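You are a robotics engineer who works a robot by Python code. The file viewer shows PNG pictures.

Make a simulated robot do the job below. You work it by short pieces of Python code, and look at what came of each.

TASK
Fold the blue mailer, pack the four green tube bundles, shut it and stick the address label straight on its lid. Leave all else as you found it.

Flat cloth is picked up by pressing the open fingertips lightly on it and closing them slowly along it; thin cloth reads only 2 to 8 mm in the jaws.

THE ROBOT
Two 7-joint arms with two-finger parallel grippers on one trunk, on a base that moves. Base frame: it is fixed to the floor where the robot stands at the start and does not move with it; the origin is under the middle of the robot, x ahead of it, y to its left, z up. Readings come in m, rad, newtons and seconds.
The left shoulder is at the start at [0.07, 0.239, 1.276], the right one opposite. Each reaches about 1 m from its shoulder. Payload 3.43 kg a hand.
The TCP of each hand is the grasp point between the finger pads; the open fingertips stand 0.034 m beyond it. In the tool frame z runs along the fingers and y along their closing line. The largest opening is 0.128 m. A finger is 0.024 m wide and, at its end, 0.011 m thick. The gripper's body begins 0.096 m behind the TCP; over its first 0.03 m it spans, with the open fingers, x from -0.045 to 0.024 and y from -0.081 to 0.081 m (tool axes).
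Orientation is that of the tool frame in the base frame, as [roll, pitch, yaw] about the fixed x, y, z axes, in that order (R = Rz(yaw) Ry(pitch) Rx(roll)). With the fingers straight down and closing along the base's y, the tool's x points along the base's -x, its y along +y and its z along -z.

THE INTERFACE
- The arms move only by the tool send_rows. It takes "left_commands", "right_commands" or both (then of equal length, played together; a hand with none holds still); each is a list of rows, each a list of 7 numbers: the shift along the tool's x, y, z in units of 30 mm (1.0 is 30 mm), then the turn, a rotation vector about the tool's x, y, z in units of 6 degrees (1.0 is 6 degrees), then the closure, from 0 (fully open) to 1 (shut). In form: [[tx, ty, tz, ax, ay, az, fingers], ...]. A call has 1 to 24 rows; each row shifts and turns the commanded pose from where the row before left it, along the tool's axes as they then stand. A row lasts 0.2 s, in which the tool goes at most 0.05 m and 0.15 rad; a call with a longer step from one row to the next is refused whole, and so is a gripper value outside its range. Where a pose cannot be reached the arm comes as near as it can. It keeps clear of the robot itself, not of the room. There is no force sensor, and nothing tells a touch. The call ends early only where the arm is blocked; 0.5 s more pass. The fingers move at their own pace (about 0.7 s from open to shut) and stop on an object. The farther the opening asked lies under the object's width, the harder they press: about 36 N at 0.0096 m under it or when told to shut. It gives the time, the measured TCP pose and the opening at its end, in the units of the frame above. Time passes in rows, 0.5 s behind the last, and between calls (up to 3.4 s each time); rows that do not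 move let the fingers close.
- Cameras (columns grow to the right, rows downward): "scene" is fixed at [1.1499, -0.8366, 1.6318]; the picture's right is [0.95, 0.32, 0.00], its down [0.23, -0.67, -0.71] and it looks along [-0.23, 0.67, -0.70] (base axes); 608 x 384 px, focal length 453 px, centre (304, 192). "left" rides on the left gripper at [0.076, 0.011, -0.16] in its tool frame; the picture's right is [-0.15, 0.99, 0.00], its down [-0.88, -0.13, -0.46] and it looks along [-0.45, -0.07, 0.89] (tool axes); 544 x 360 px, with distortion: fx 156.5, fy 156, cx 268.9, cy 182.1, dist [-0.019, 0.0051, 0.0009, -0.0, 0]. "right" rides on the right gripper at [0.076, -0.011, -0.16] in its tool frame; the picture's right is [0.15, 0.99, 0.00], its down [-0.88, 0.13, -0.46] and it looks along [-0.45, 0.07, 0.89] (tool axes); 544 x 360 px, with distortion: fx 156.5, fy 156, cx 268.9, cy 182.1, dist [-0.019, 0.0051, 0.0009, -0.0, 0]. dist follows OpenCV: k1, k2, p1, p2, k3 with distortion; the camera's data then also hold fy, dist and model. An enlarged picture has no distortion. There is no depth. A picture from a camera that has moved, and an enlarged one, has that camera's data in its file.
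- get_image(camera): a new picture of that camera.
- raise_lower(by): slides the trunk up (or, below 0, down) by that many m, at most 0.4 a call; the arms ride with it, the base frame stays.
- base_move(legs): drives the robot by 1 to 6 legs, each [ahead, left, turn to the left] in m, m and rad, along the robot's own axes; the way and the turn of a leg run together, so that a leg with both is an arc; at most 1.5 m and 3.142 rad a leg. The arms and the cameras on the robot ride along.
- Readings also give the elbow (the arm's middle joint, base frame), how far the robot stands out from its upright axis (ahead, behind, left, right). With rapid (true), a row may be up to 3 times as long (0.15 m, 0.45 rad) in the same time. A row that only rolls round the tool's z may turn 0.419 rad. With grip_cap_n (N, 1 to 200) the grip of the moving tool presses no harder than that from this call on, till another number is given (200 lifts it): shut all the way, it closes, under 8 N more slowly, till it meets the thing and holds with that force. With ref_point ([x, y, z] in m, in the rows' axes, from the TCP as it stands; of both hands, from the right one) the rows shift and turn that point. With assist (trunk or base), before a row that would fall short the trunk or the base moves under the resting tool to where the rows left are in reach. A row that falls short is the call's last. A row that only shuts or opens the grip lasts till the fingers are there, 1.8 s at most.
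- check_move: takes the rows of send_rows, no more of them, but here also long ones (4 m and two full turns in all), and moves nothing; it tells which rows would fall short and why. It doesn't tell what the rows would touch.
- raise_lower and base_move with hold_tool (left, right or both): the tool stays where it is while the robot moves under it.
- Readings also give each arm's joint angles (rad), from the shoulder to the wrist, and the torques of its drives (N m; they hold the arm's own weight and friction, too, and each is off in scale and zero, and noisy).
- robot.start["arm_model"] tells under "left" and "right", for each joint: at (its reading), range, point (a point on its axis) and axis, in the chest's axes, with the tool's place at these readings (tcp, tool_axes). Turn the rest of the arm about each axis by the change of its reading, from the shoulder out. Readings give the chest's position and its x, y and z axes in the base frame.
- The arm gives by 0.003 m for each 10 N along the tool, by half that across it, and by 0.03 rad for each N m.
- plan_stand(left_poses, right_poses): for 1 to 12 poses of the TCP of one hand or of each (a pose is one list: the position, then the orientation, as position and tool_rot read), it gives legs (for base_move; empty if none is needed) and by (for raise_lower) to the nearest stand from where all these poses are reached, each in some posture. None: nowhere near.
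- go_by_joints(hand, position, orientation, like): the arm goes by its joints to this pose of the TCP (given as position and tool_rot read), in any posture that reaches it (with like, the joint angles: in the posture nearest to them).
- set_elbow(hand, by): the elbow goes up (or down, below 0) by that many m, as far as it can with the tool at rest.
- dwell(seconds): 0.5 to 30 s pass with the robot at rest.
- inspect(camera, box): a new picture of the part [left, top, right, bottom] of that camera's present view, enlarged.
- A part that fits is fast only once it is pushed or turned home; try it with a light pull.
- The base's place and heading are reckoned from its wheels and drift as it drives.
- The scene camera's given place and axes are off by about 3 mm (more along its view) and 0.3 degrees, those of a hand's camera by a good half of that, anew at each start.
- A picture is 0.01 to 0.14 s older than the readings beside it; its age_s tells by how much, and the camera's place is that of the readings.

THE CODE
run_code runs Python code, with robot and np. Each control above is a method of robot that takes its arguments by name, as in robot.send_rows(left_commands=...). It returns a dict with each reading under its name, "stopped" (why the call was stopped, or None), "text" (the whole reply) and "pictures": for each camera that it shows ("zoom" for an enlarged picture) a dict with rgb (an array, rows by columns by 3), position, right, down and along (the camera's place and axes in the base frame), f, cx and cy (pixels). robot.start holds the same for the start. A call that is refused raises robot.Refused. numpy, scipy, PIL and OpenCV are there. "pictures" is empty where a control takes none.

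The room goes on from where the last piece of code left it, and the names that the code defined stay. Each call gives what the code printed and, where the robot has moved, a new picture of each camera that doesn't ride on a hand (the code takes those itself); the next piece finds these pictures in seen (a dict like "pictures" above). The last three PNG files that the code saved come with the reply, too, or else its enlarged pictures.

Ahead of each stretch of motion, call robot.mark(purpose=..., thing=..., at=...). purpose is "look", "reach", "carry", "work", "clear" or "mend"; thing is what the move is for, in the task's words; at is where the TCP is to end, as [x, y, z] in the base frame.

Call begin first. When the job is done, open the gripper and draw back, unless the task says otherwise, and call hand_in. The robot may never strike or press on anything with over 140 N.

Request:
begin()

```text
The code runs in /workdir/runs/start0.
t: 0.0
left_position: [0.35, 0.0914, 1.0557]
left_tool_rot: [-3.14, -0.002, 3.141]
left_grip_width: 0.1279
left_joint angles: [2.328, 0.209, -2.327, 2.508, 1.695, -0.684, 1.944]
left_joint torques: [16.85, 2.8, 3.52, 1.08, -0.41, 0.17, 0.02]
left_elbow: [0.3927, 0.3073, 1.5521]
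right_position: [0.5238, -0.2855, 1.0521]
right_tool_rot: [3.14, -0.001, 3.141]
right_grip_width: 0.1281
right_joint angles: [1.08, 0.838, -0.86, 2.077, -1.712, 2.007, -2.051]
right_joint torques: [18.4, 5.13, 9.27, 0.92, 0.0, -0.08, 0.01]
right_elbow: [0.3495, -0.5385, 1.1488]
trunk travel left (down, up): [-0.756, 0.184]
robot x, y, heading: [0.0024, -0.0014, -0.0]
stands out: [0.578, 0.299, 0.391, 0.627]
chest position: [0.004, -0.0015, 1.2763]
chest axes: [[1.0, 0.0, -0.0036], [0.0, 1.0, 0.001], [0.0036, -0.001, 1.0]]
at 0 s; pictures: scene
```

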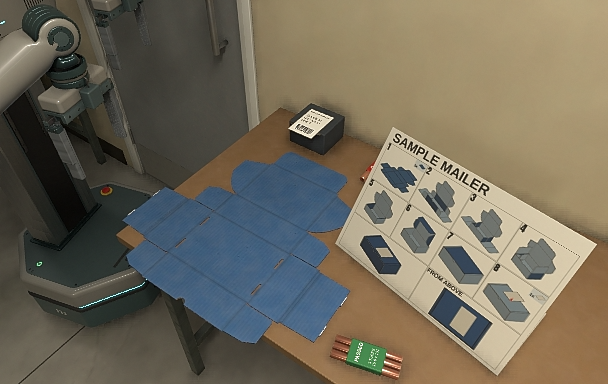

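```python
from PIL import Image
import cv2, json
print(robot.start.keys())
print(robot.start["arm_model"])
def save(p,name,s=1):
    im=Image.fromarray(p['rgb'].astype(np.uint8))
    if s!=1: im=im.resize((int(im.width*s),int(im.height*s)),Image.LANCZOS)
    im.save(name)
r=robot.inspect(camera='scene',box=[330,120,608,384]); 
print(r['pictures'].keys()); p=r['pictures']['zoom']; print({k:v for k,v in p.items() if k!='rgb'}, p['rgb'].shape)
save(p,'a.png')
for c in ['left','right']:
    r=robot.get_image(camera=c); p=r['pictures'][c]; print({k:v for k,v in p.items() if k!='rgb'}); save(p,c+'.png',2)
```

```text
dict_keys(['stopped', 'text', 't', 'left_position', 'left_tool_rot', 'left_grip_width', 'left_joint angles', 'left_joint torques', 'left_elbow', 'right_position', 'right_tool_rot', 'right_grip_width', 'right_joint angles', 'right_joint torques', 'right_elbow', 'trunk travel left (down, up)', 'robot x, y, heading', 'stands out', 'chest position', 'chest axes', 'pictures', 'arm_model'])
{'left': {'at': [2.32844, 0.20874, -2.32722, 2.50769, 1.69384, -0.68382, 1.94395], 'range': [[-1.15192, 2.96706], [-0.40143, 2.56563], [-2.56563, 2.56563], [0.03491, 2.51327], [-2.86234, 2.86234], [-2.00713, 2.00713], [-3.00197, 3.00197]], 'point': [[0.0654, 0.1646, 0.0004], [0.0654, 0.2407, 0.0004], [0.1564, 0.2675, 0.0871], [0.3878, 0.3066, 0.2766], [0.3925, 0.2284, 0.1957], [0.3409, 0.0936, 0.0181], [0.3412, 0.0935, -0.0369]], 'axis': [[0.0, -1.0, 0.001], [-0.6898, 0.0007, 0.724], [-0.7083, -0.2079, -0.6746], [0.3987, 0.6708, -0.6253], [0.2256, 0.5891, 0.7759], [-0.9311, 0.3647, -0.0062], [-0.0061, 0.0012, 1.0]], 'slides': [False, False, False, False, False, False, False], 'tcp': [0.3423, 0.0933, -0.2179], 'tool_axes': [[-1.0, 0.0001, -0.0061], [0.0001, 1.0, -0.0012], [0.0061, -0.0012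, -1.0]]}, 'right': {'at': [1.08123, 0.83828, -0.86045, 2.07659, -1.71147, 2.00748, -2.05129], 'range': [[-1.15192, 2.96706], [-0.40143, 2.56563], [-2.56563, 2.56563], [0.03491, 2.51327], [-2.86234, 2.86234], [-2.00713, 2.00713], [-3.00197, 3.00197]], 'point': [[0.0654, -0.162, 0.0008], [0.0654, -0.2381, 0.0008], [0.1413, -0.3337, -0.0392], [0.3449, -0.5402, -0.1224], [0.4193, -0.4668, -0.0806], [0.5145, -0.2828, 0.0166], [0.5148, -0.2828, -0.0384]], 'axis': [[0.0, -1.0, 0.001], [-0.4671, -0.0009, -0.8842], [0.5913, -0.7439, -0.3116], [-0.0747, -0.4352, 0.8973], [0.4159, 0.8042, 0.4246], [-0.8869, 0.462, -0.0061], [0.0063, -0.0011, -1.0]], 'slides': [False, False, False, False, False, False, False], 'tcp': [0.5159, -0.283, -0.2194], 'tool_axes': [[-1.0, -0.0003, -0.0063], [-0.0002, 1.0, -0.0011], [0.0063, -0.0011, -1.0]]}}
dict_keys(['zoom'])
{'position': array([ 1.1499, -0.8366,  1.6318]), 'right': array([0.9465, 0.3227, 0.    ]), 'down': array([ 0.2273, -0.6665, -0.71  ]), 'along': array([-0.2291,  0.672 , -0.7042]), 'f': 659.2, 'cx': 165.8, 'cy': 104.7, 'age_s': 0.024} (384, 608, 3)
{'position': array([0.2754, 0.1034, 1.2152]), 'right': array([ 1.456e-01,  9.893e-01, -2.000e-04]), 'down': array([ 0.8815, -0.1297,  0.4539]), 'along': array([ 0.4491, -0.0662, -0.891 ]), 'f': 156.5, 'cx': 268.9, 'cy': 182.1, 'fy': 156.0, 'dist': array([-0.019 ,  0.0051,  0.0009, -0.    ,  0.    ]), 'model': 'radial', 'age_s': 0.033}
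{'position': array([ 0.4478, -0.2963,  1.2116]), 'right': array([-0.1461,  0.9893, -0.0011]), 'down': array([0.8807, 0.1305, 0.4553]), 'along': array([ 0.4505,  0.0655, -0.8904]), 'f': 156.5, 'cx': 268.9, 'cy': 182.1, 'fy': 156.0, 'dist': array([-0.019 ,  0.0051,  0.0009, -0.    ,  0.    ]), 'model': 'radial', 'age_s': 0.043}
at 0 s; pictures: a.png, left.png, right.png
```

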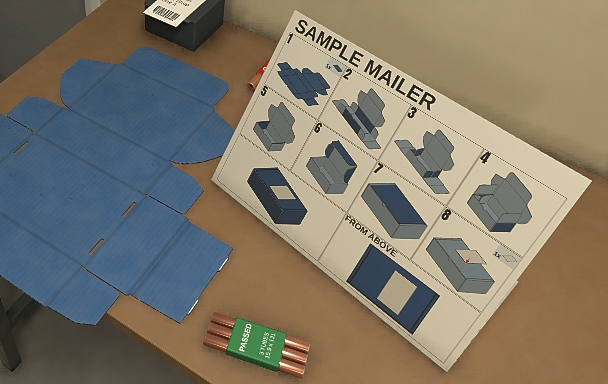

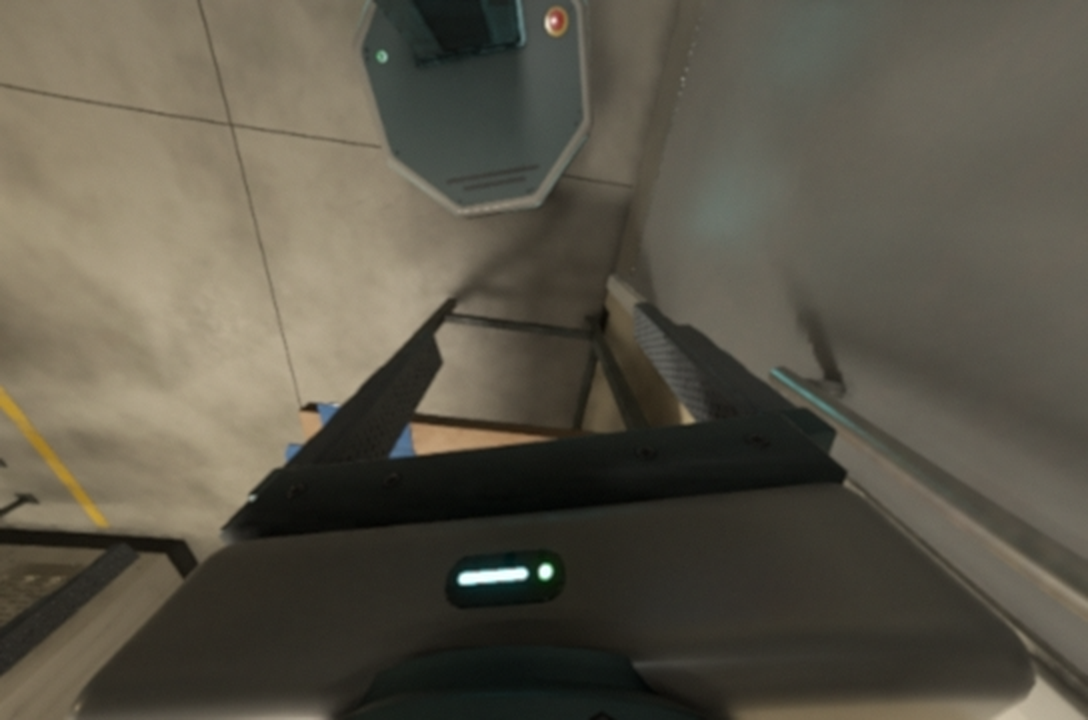

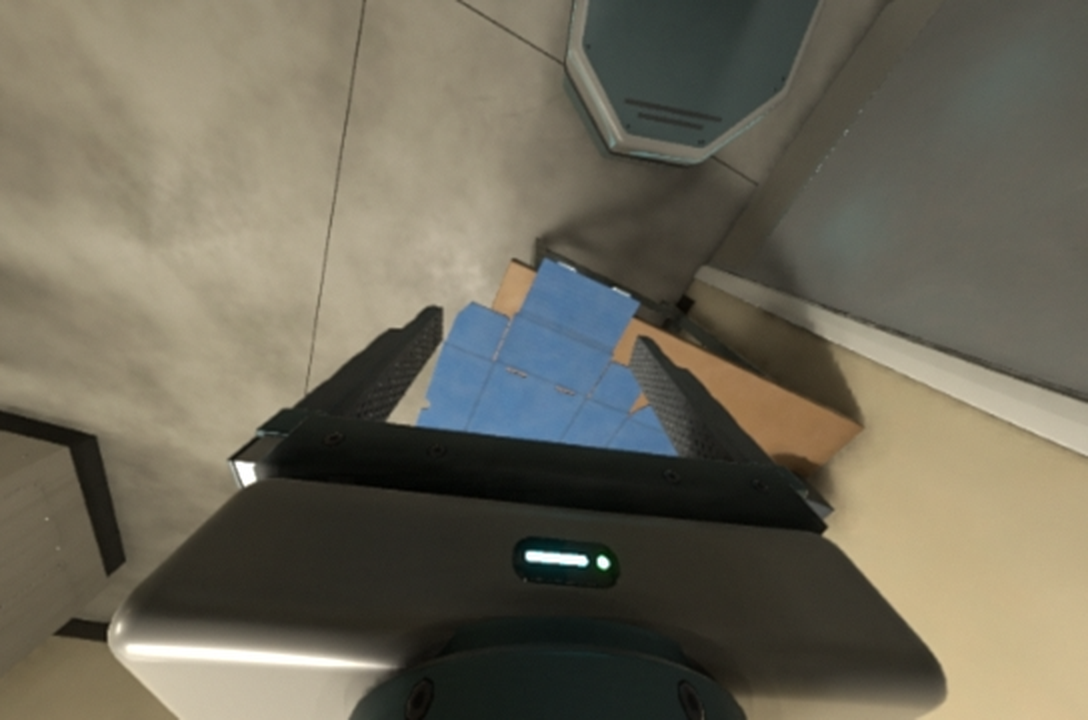

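```python
def zoom(box,name,cam='scene',s=2):
    r=robot.inspect(camera=cam,box=box); p=r['pictures']['zoom']; save(p,name,s); return p
p1=zoom([375,130,485,200+10],'a.png')
p2=zoom([350,180,470,275],'b.png')
p3=zoom([440,190,580,290],'c.png')
```

```text
at 0 s; pictures: a.png, b.png, c.png
```

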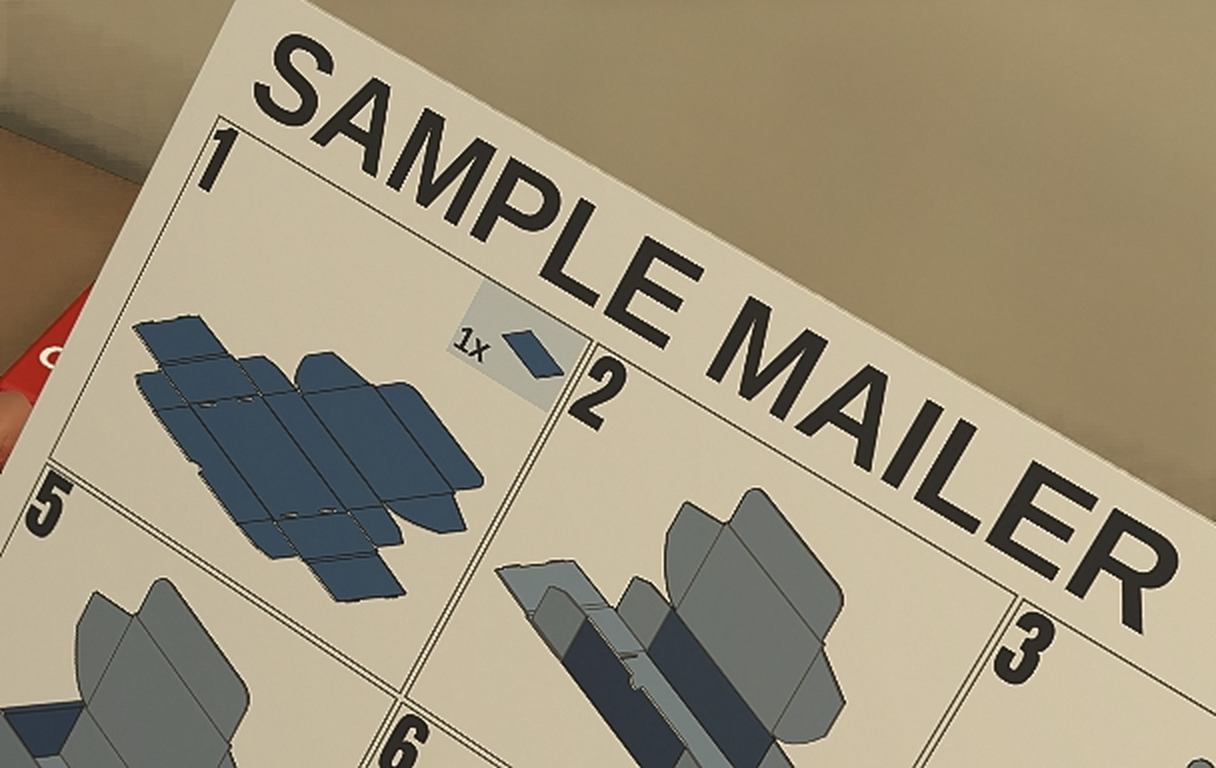

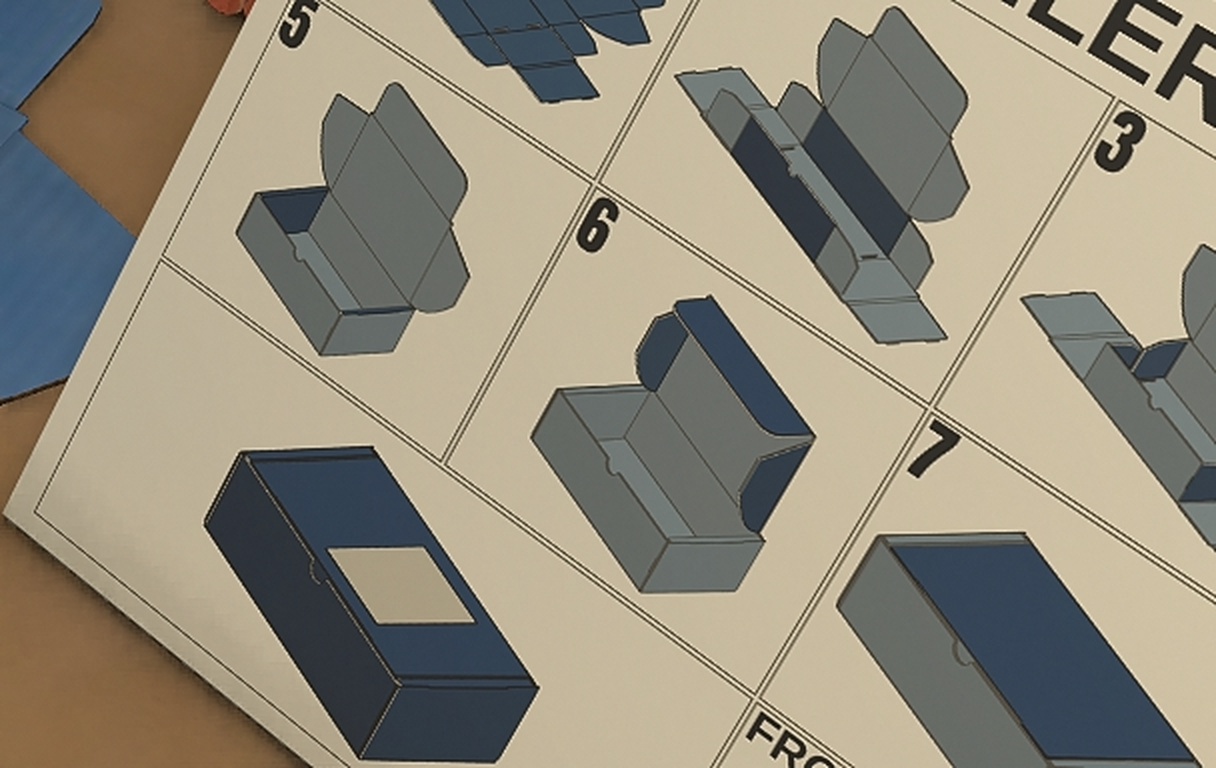

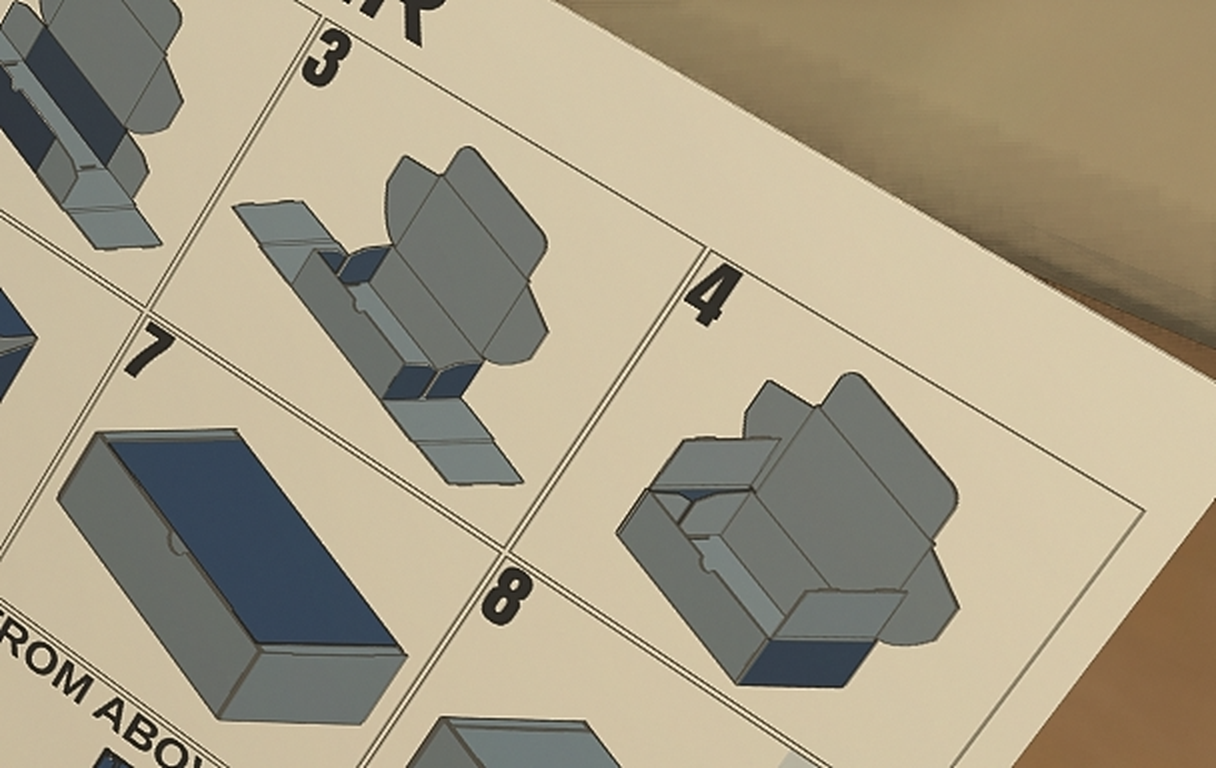

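```python
p1=zoom([420,250,560,360],'a.png')
p2=zoom([270,90,390,180],'b.png')
p3=zoom([110,140,370,350],'c.png')
```

```text
at 0 s; pictures: a.png, b.png, c.png
```

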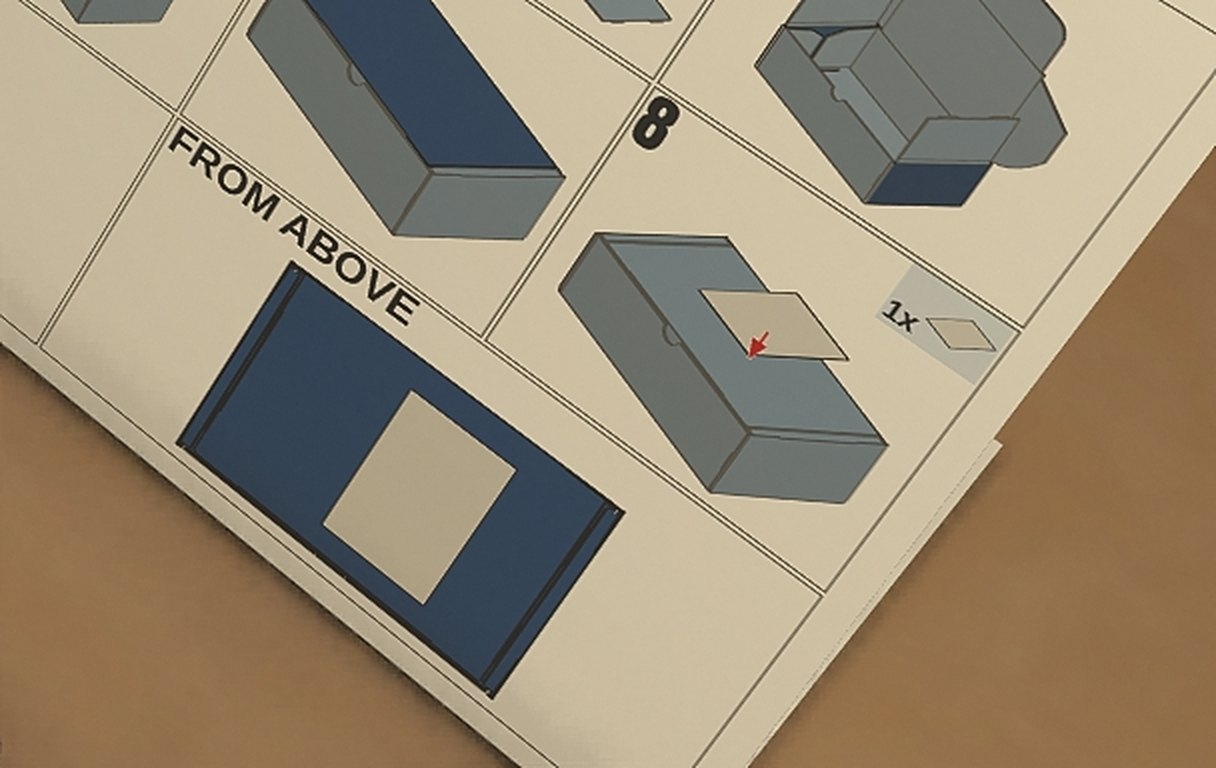

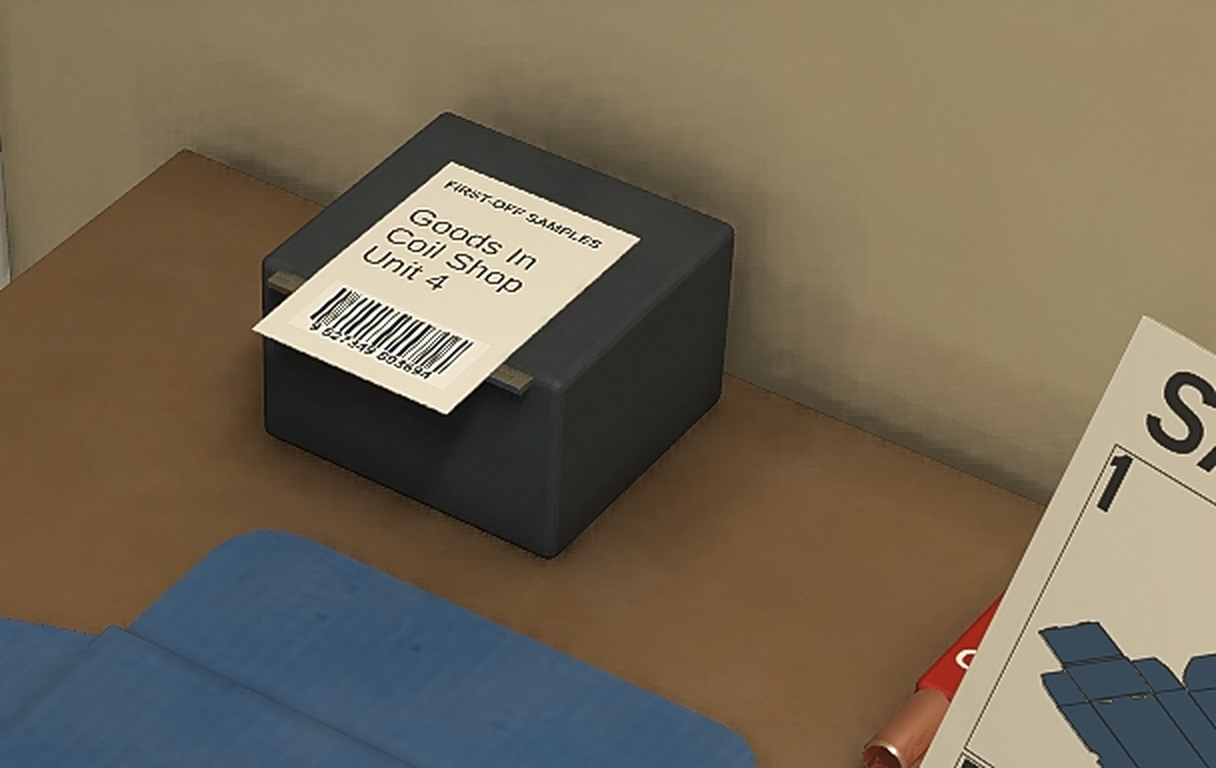

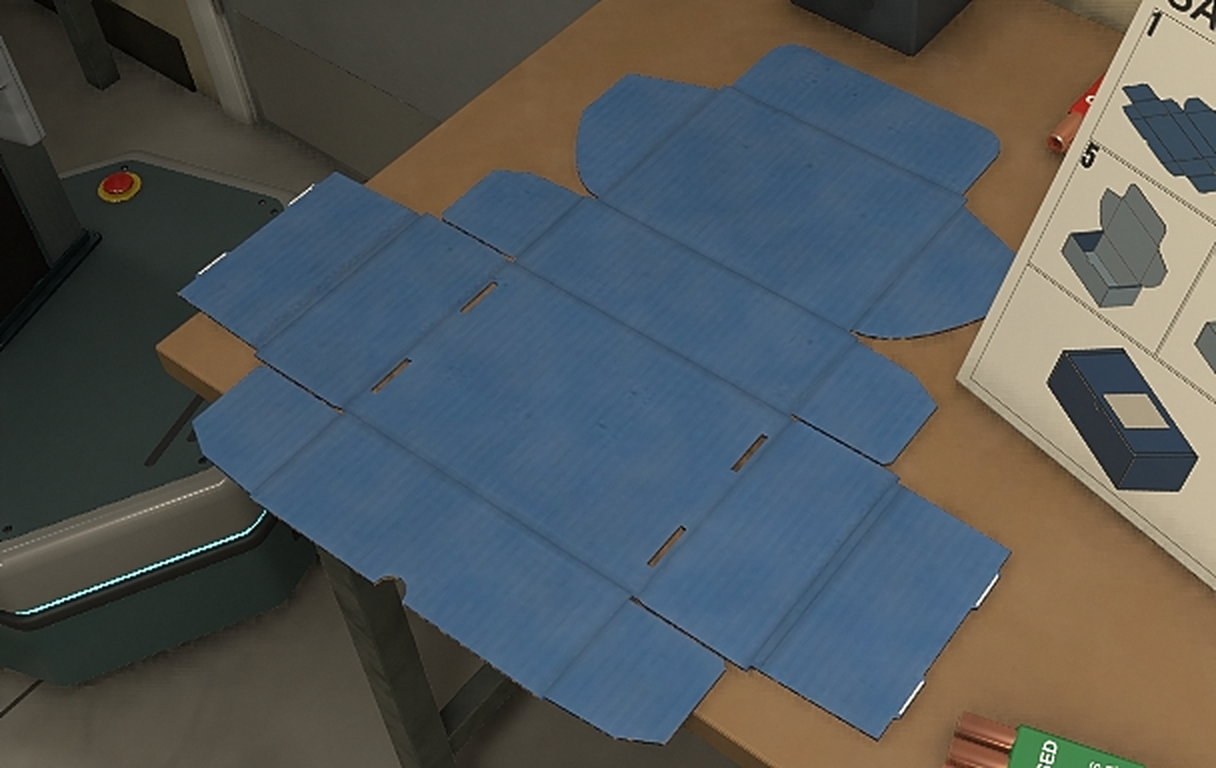

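```python
from scipy.spatial.transform import Rotation as Rot
def ray(p,u,v):
    f=p['f']; fy=p.get('fy',f)
    if 'dist' in p and p['dist'] is not None:
        K=np.array([[f,0,p['cx']],[0,fy,p['cy']],[0,0,1.]])
        x,y=cv2.undistortPoints(np.array([[[u,v]]],float),K,np.array(p['dist'],float))[0,0]
    else: x=(u-p['cx'])/f; y=(v-p['cy'])/fy
    d=np.array(p['along'])+x*np.array(p['right'])+y*np.array(p['down'])
    return np.array(p['position']),d/np.linalg.norm(d)
def onz(p,u,v,z):
    o,d=ray(p,u,v); return o+d*(z-o[2])/d[2]
def proj(p,X):
    X=np.atleast_2d(X)-p['position']; z=X@p['along']; x=X@p['right']/z; y=X@p['down']/z
    if 'dist' in p and p['dist'] is not None:
        k1,k2,p1,p2,k3=p['dist']; r2=x*x+y*y; s=1+k1*r2+k2*r2*r2+k3*r2**3
        x,y=x*s+2*p1*x*y+p2*(r2+2*x*x), y*s+p1*(r2+2*y*y)+2*p2*x*y
    return np.c_[p['cx']+p['f']*x,p['cy']+p.get('fy',p['f'])*y]
def tri(*obs):
    A=np.zeros((3,3));b=np.zeros(3);rs=[]
    for p,u,v in obs:
        o,d=ray(p,u,v);M=np.eye(3)-np.outer(d,d);A+=M;b+=M@o;rs.append((o,M))
    X=np.linalg.solve(A,b); return X,[round(float(np.linalg.norm(M@(X-o))),4) for o,M in rs]
np.set_printoptions(precision=4,suppress=True,linewidth=150)
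pS=zoom([110,170,240,290],'a.png')
pR=zoom([200,115,350,225],'b.png','right')
for p in(pS,pR): print({k:v for k,v in p.items() if k!='rgb'},p['rgb'].shape)
```

```text
{'position': array([ 1.1499, -0.8366,  1.6318]), 'right': array([0.9465, 0.3227, 0.    ]), 'down': array([ 0.2273, -0.6665, -0.71  ]), 'along': array([-0.2291,  0.672 , -0.7042]), 'f': 1450.2, 'cx': 716.8, 'cy': 70.4, 'age_s': 0.024} (384, 608, 3)
{'position': array([ 0.4478, -0.2963,  1.2116]), 'right': array([-0.1461,  0.9893, -0.0011]), 'down': array([0.8807, 0.1305, 0.4553]), 'along': array([ 0.4505,  0.0655, -0.8904]), 'f': 504.6, 'cx': 251.9, 'cy': 219.0, 'age_s': 0.043} (358, 544, 3)
at 0 s; pictures: a.png, b.png
```

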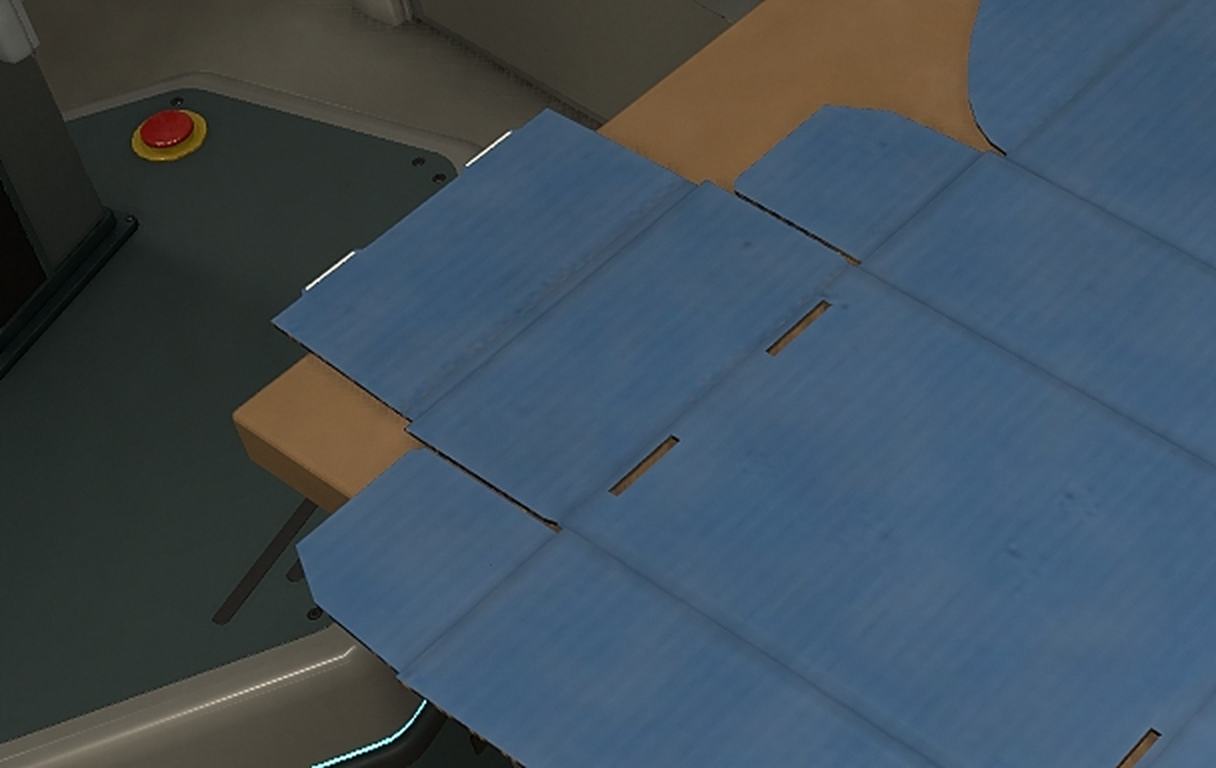

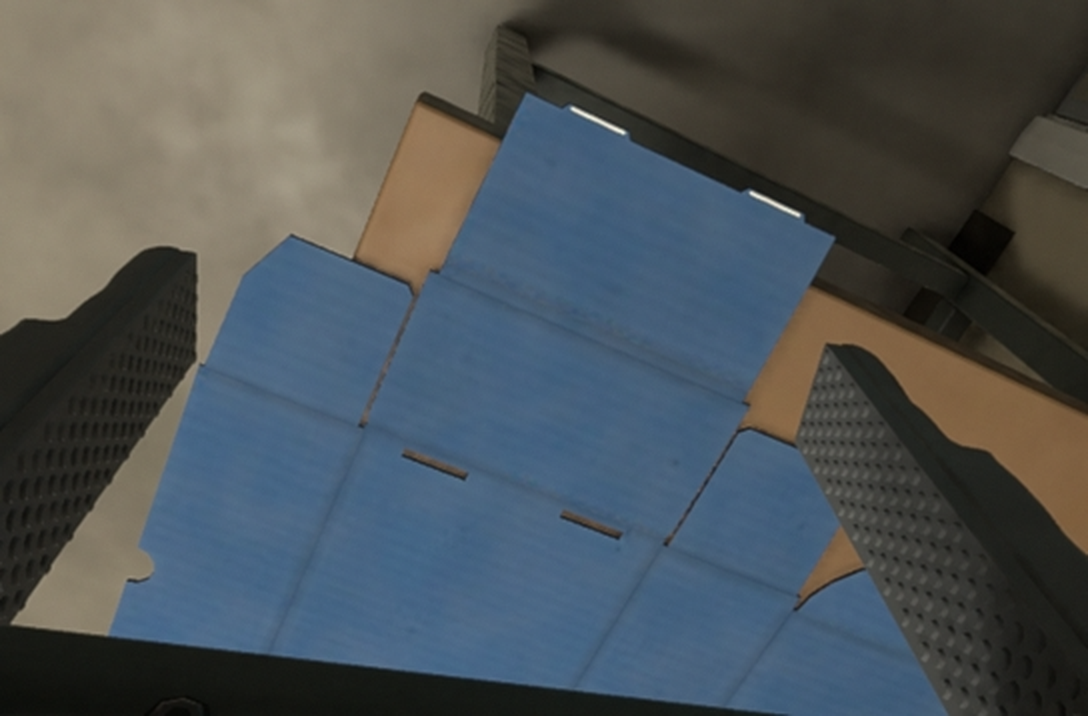

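```python
pairs={'tabcorner':((233,415),(420,99)),'iw_front':((272,321),(527,93)),'iw_back':((548,109),(835,239)),'base_fl':((560,528),(362,427)),'base_bl':((860,263),(666,545)),'lid':((1005,154),(796,609)),'ear':((296,545),(291,236)),'slot1':((644,466),(435,465)),'slot2':((798,328),(591,525))}
for k,(a,b) in pairs.items():
    print(k,*tri((pS,a[0]/2,a[1]/2),(pR,b[0]/2,b[1]/2)))
```

```text
tabcorner [ 0.5101 -0.3235  0.8054] [0.0045, 0.0045]
iw_front [ 0.5011 -0.2833  0.8119] [0.0044, 0.0044]
iw_back [ 0.5391 -0.1515  0.8144] [0.0029, 0.0029]
base_fl [ 0.6531 -0.3329  0.8091] [0.0036, 0.0036]
base_bl [ 0.6947 -0.1846  0.8098] [0.0021, 0.0021]
lid [ 0.7223 -0.1129  0.8097] [0.0013, 0.0013]
ear [ 0.5701 -0.3693  0.8093] [0.0046, 0.0046]
slot1 [ 0.6672 -0.2986  0.8096] [0.0036, 0.0036]
slot2 [ 0.6883 -0.2222  0.8103] [0.0026, 0.0026]
at 0 s; pictures: none, as the robot has not moved
```

```python
def mosaic(boxes,cam='scene'):
    return [robot.inspect(camera=cam,box=b)['pictures']['zoom'] for b in boxes]
def ortho(ps,O,ex,ey,W,H,res):
    # O: 3D point at pixel (0,0); ex, ey: unit 3D dirs
    uu,vv=np.meshgrid(np.arange(W)+.5,np.arange(H)+.5)
    X=np.array(O)+uu.reshape(-1,1)*res*np.array(ex)+vv.reshape(-1,1)*res*np.array(ey)
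    out=np.zeros((H,W,3),np.uint8)
    for p in ps:
        uv=proj(p,X).reshape(H,W,2).astype(np.float32)-0.5
        h,w=p['rgb'].shape[:2]
        m=(uv[...,0]>1)&(uv[...,0]<w-2)&(uv[...,1]>1)&(uv[...,1]<h-2)&(((X-p['position'])@p['along']).reshape(H,W)>0.01)
        im=cv2.remap(p['rgb'].astype(np.uint8),uv[...,0],uv[...,1],cv2.INTER_CUBIC)
        out[m]=im[m]
    return out
full=robot.get_image(camera='scene')['pictures']['scene']
boxes=[[x,y,x+133,y+84] for x in (110,230) for y in (90,150,210,280)]
ps0=mosaic(boxes)
im=ortho([full]+ps0,[0.3,0.4,0.81],[1,0,0],[0,-1,0],1300,1100,0.001)
for i in range(0,1300,100):
    cv2.line(im,(i,0),(i,10),(255,255,0)); cv2.putText(im,'%.1f'%(0.3+i/1000),(i,25),0,0.5,(255,255,0))
for i in range(0,1100,100):
    cv2.line(im,(0,i),(10,i),(255,255,0)); cv2.putText(im,'%.1f'%(0.4-i/1000),(12,i+5),0,0.5,(255,255,0))
Image.fromarray(im).save('a.png')
```

```text
at 0 s; pictures: a.png
```

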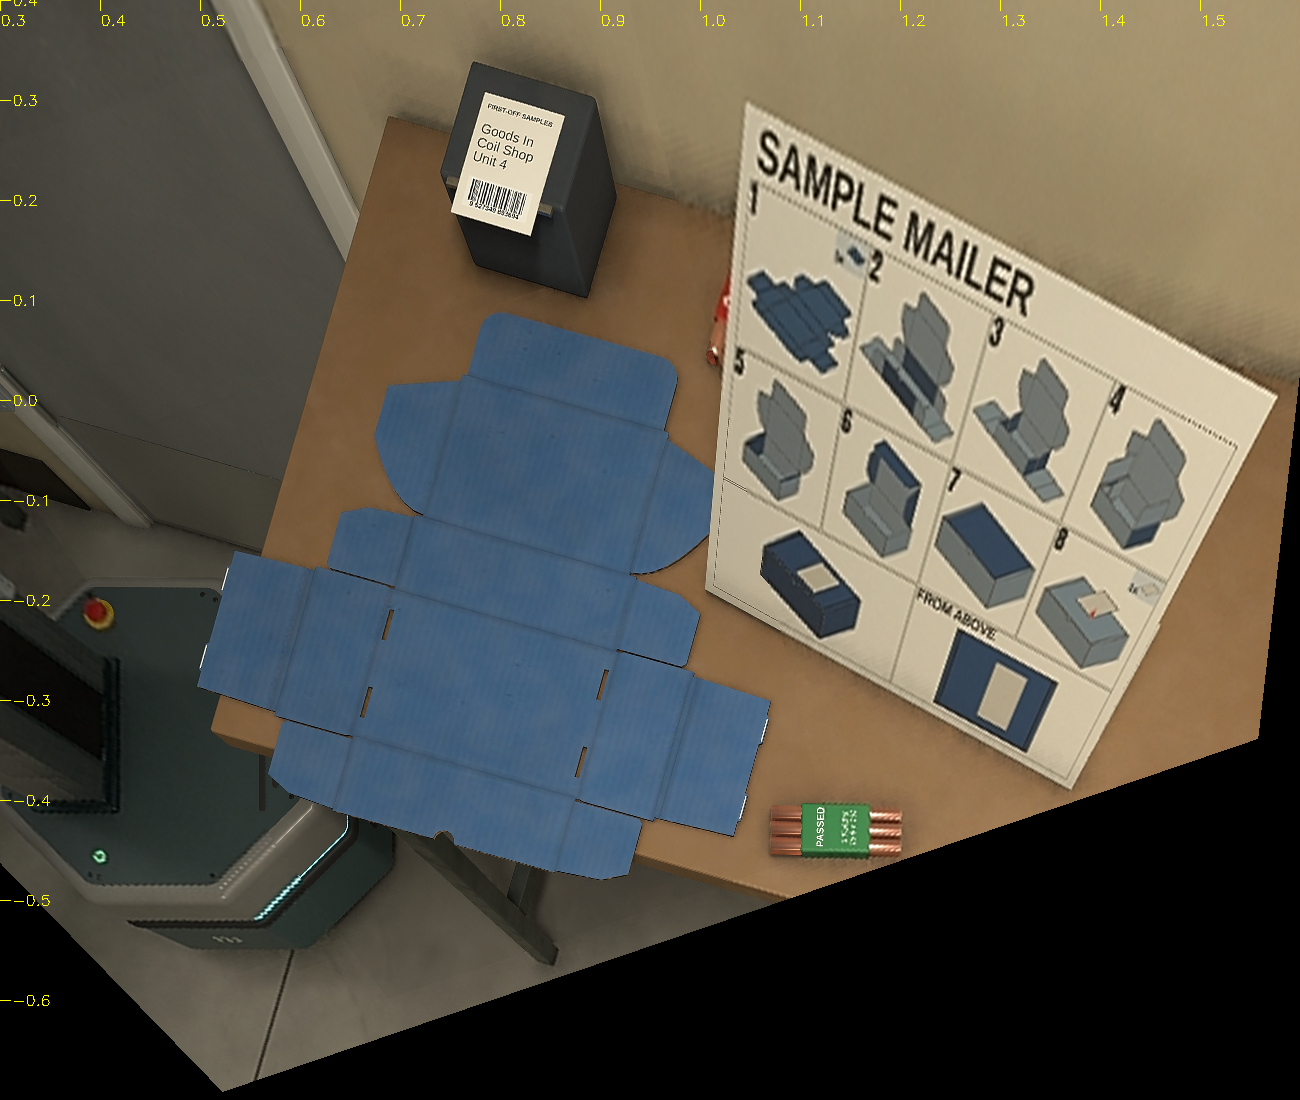

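```python
th=np.radians(-15.7); U=np.array([np.cos(th),np.sin(th),0]); V=np.array([-np.sin(th),np.cos(th),0]); Z=np.array([0,0,1.])
C0=np.array([0.785,-0.293,0.81])
def topview(ps,C,U,V,z,u0,u1,v0,v1,res,step=0.02):
    O=np.array([C[0],C[1],z])+u0*U+v1*V
    W=int((u1-u0)/res);H=int((v1-v0)/res)
    im=ortho(ps,O,U,-V,W,H,res)
    for u in np.arange(np.ceil(u0/step)*step,u1,step):
        x=int((u-u0)/res); cv2.line(im,(x,0),(x,8),(255,255,0)); cv2.putText(im,'%d'%round(u*1000),(x-12,20),0,0.35,(255,255,0))
    for v in np.arange(np.ceil(v0/step)*step,v1,step):
        y=int((v1-v)/res); cv2.line(im,(0,y),(8,y),(255,255,0)); cv2.putText(im,'%d'%round(v*1000),(10,y+4),0,0.35,(255,255,0))
    return im
im=topview([full]+ps0,C0,U,V,0.81,-0.32,0.32,-0.18,0.40,0.0005)
Image.fromarray(im).save('a.png')
```

```text
at 0 s; pictures: a.png
```

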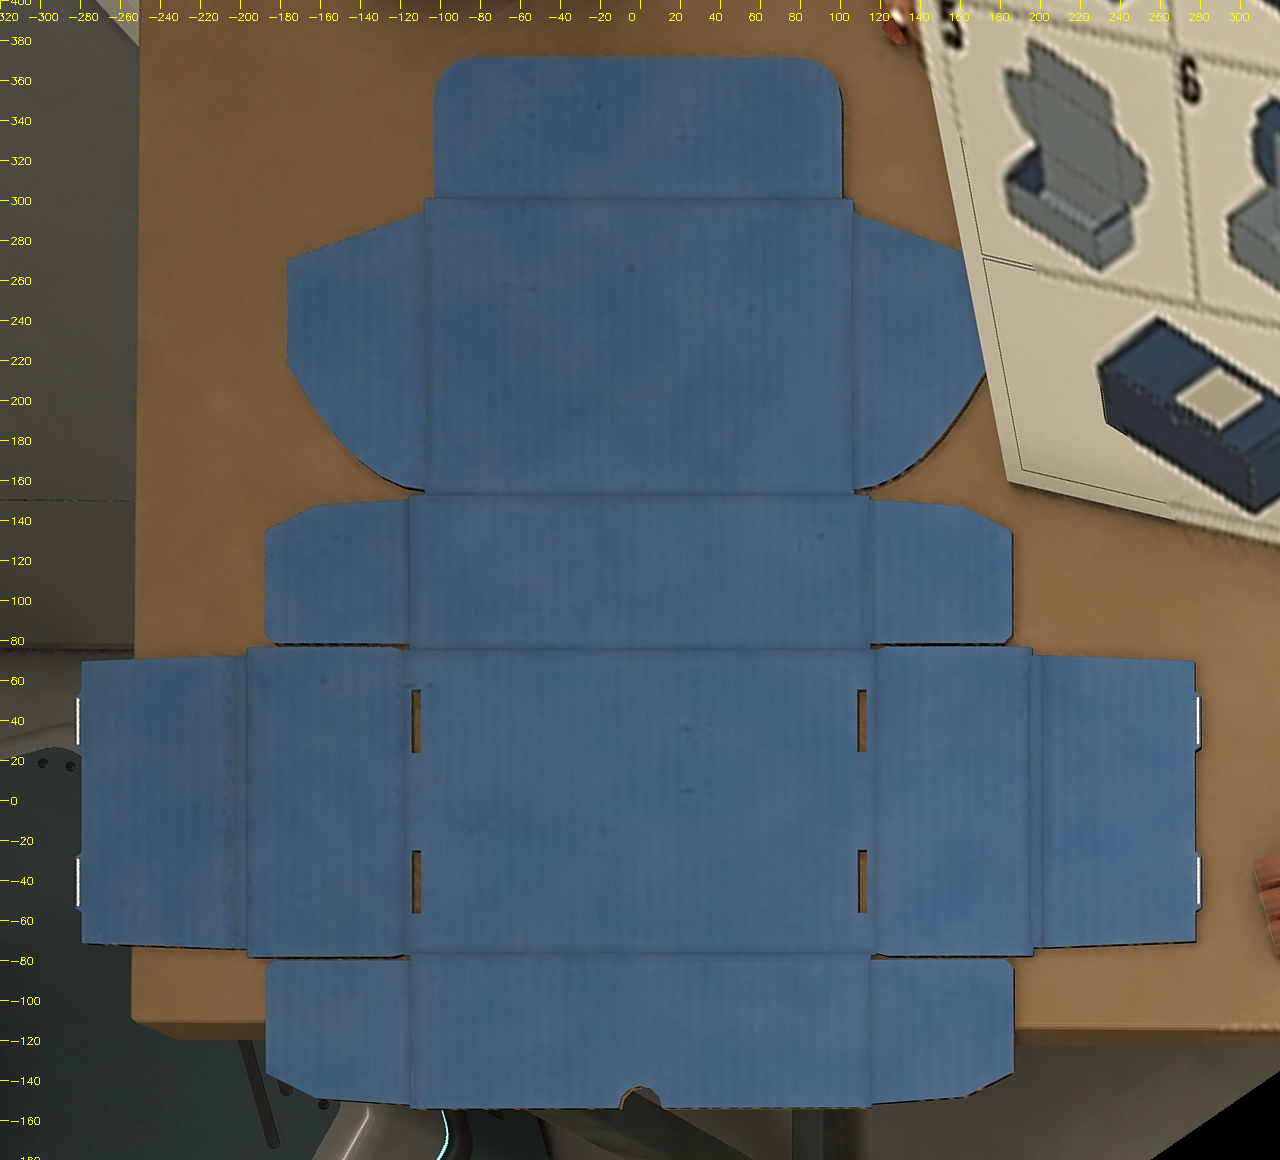

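```python
pl=robot.get_image(camera='left')['pictures']['left']; pr=robot.get_image(camera='right')['pictures']['right']
def floorview(p,z=0):
    im=ortho([p],[-1.0,1.0,z],[1,0,0],[0,-1,0],750,900,0.004)
    for x in np.arange(-1,2,0.5):
        i=int((x+1)/0.004); cv2.line(im,(i,0),(i,900),(255,255,0)); cv2.putText(im,'%.1f'%x,(i+2,15),0,0.5,(255,255,0))
    for y in np.arange(1,-2.6,-0.5):
        i=int((1-y)/0.004); cv2.line(im,(0,i),(750,i),(255,255,0)); cv2.putText(im,'%.1f'%y,(2,i-2),0,0.5,(255,255,0))
    return im
Image.fromarray(np.hstack([floorview(pl),floorview(pr)])).save('a.png')
a=zoom([0,150,170,360],'b.png','left');b=zoom([0,150,170,360],'c.png','right')
```

```text
at 0 s; pictures: a.png, b.png, c.png
```

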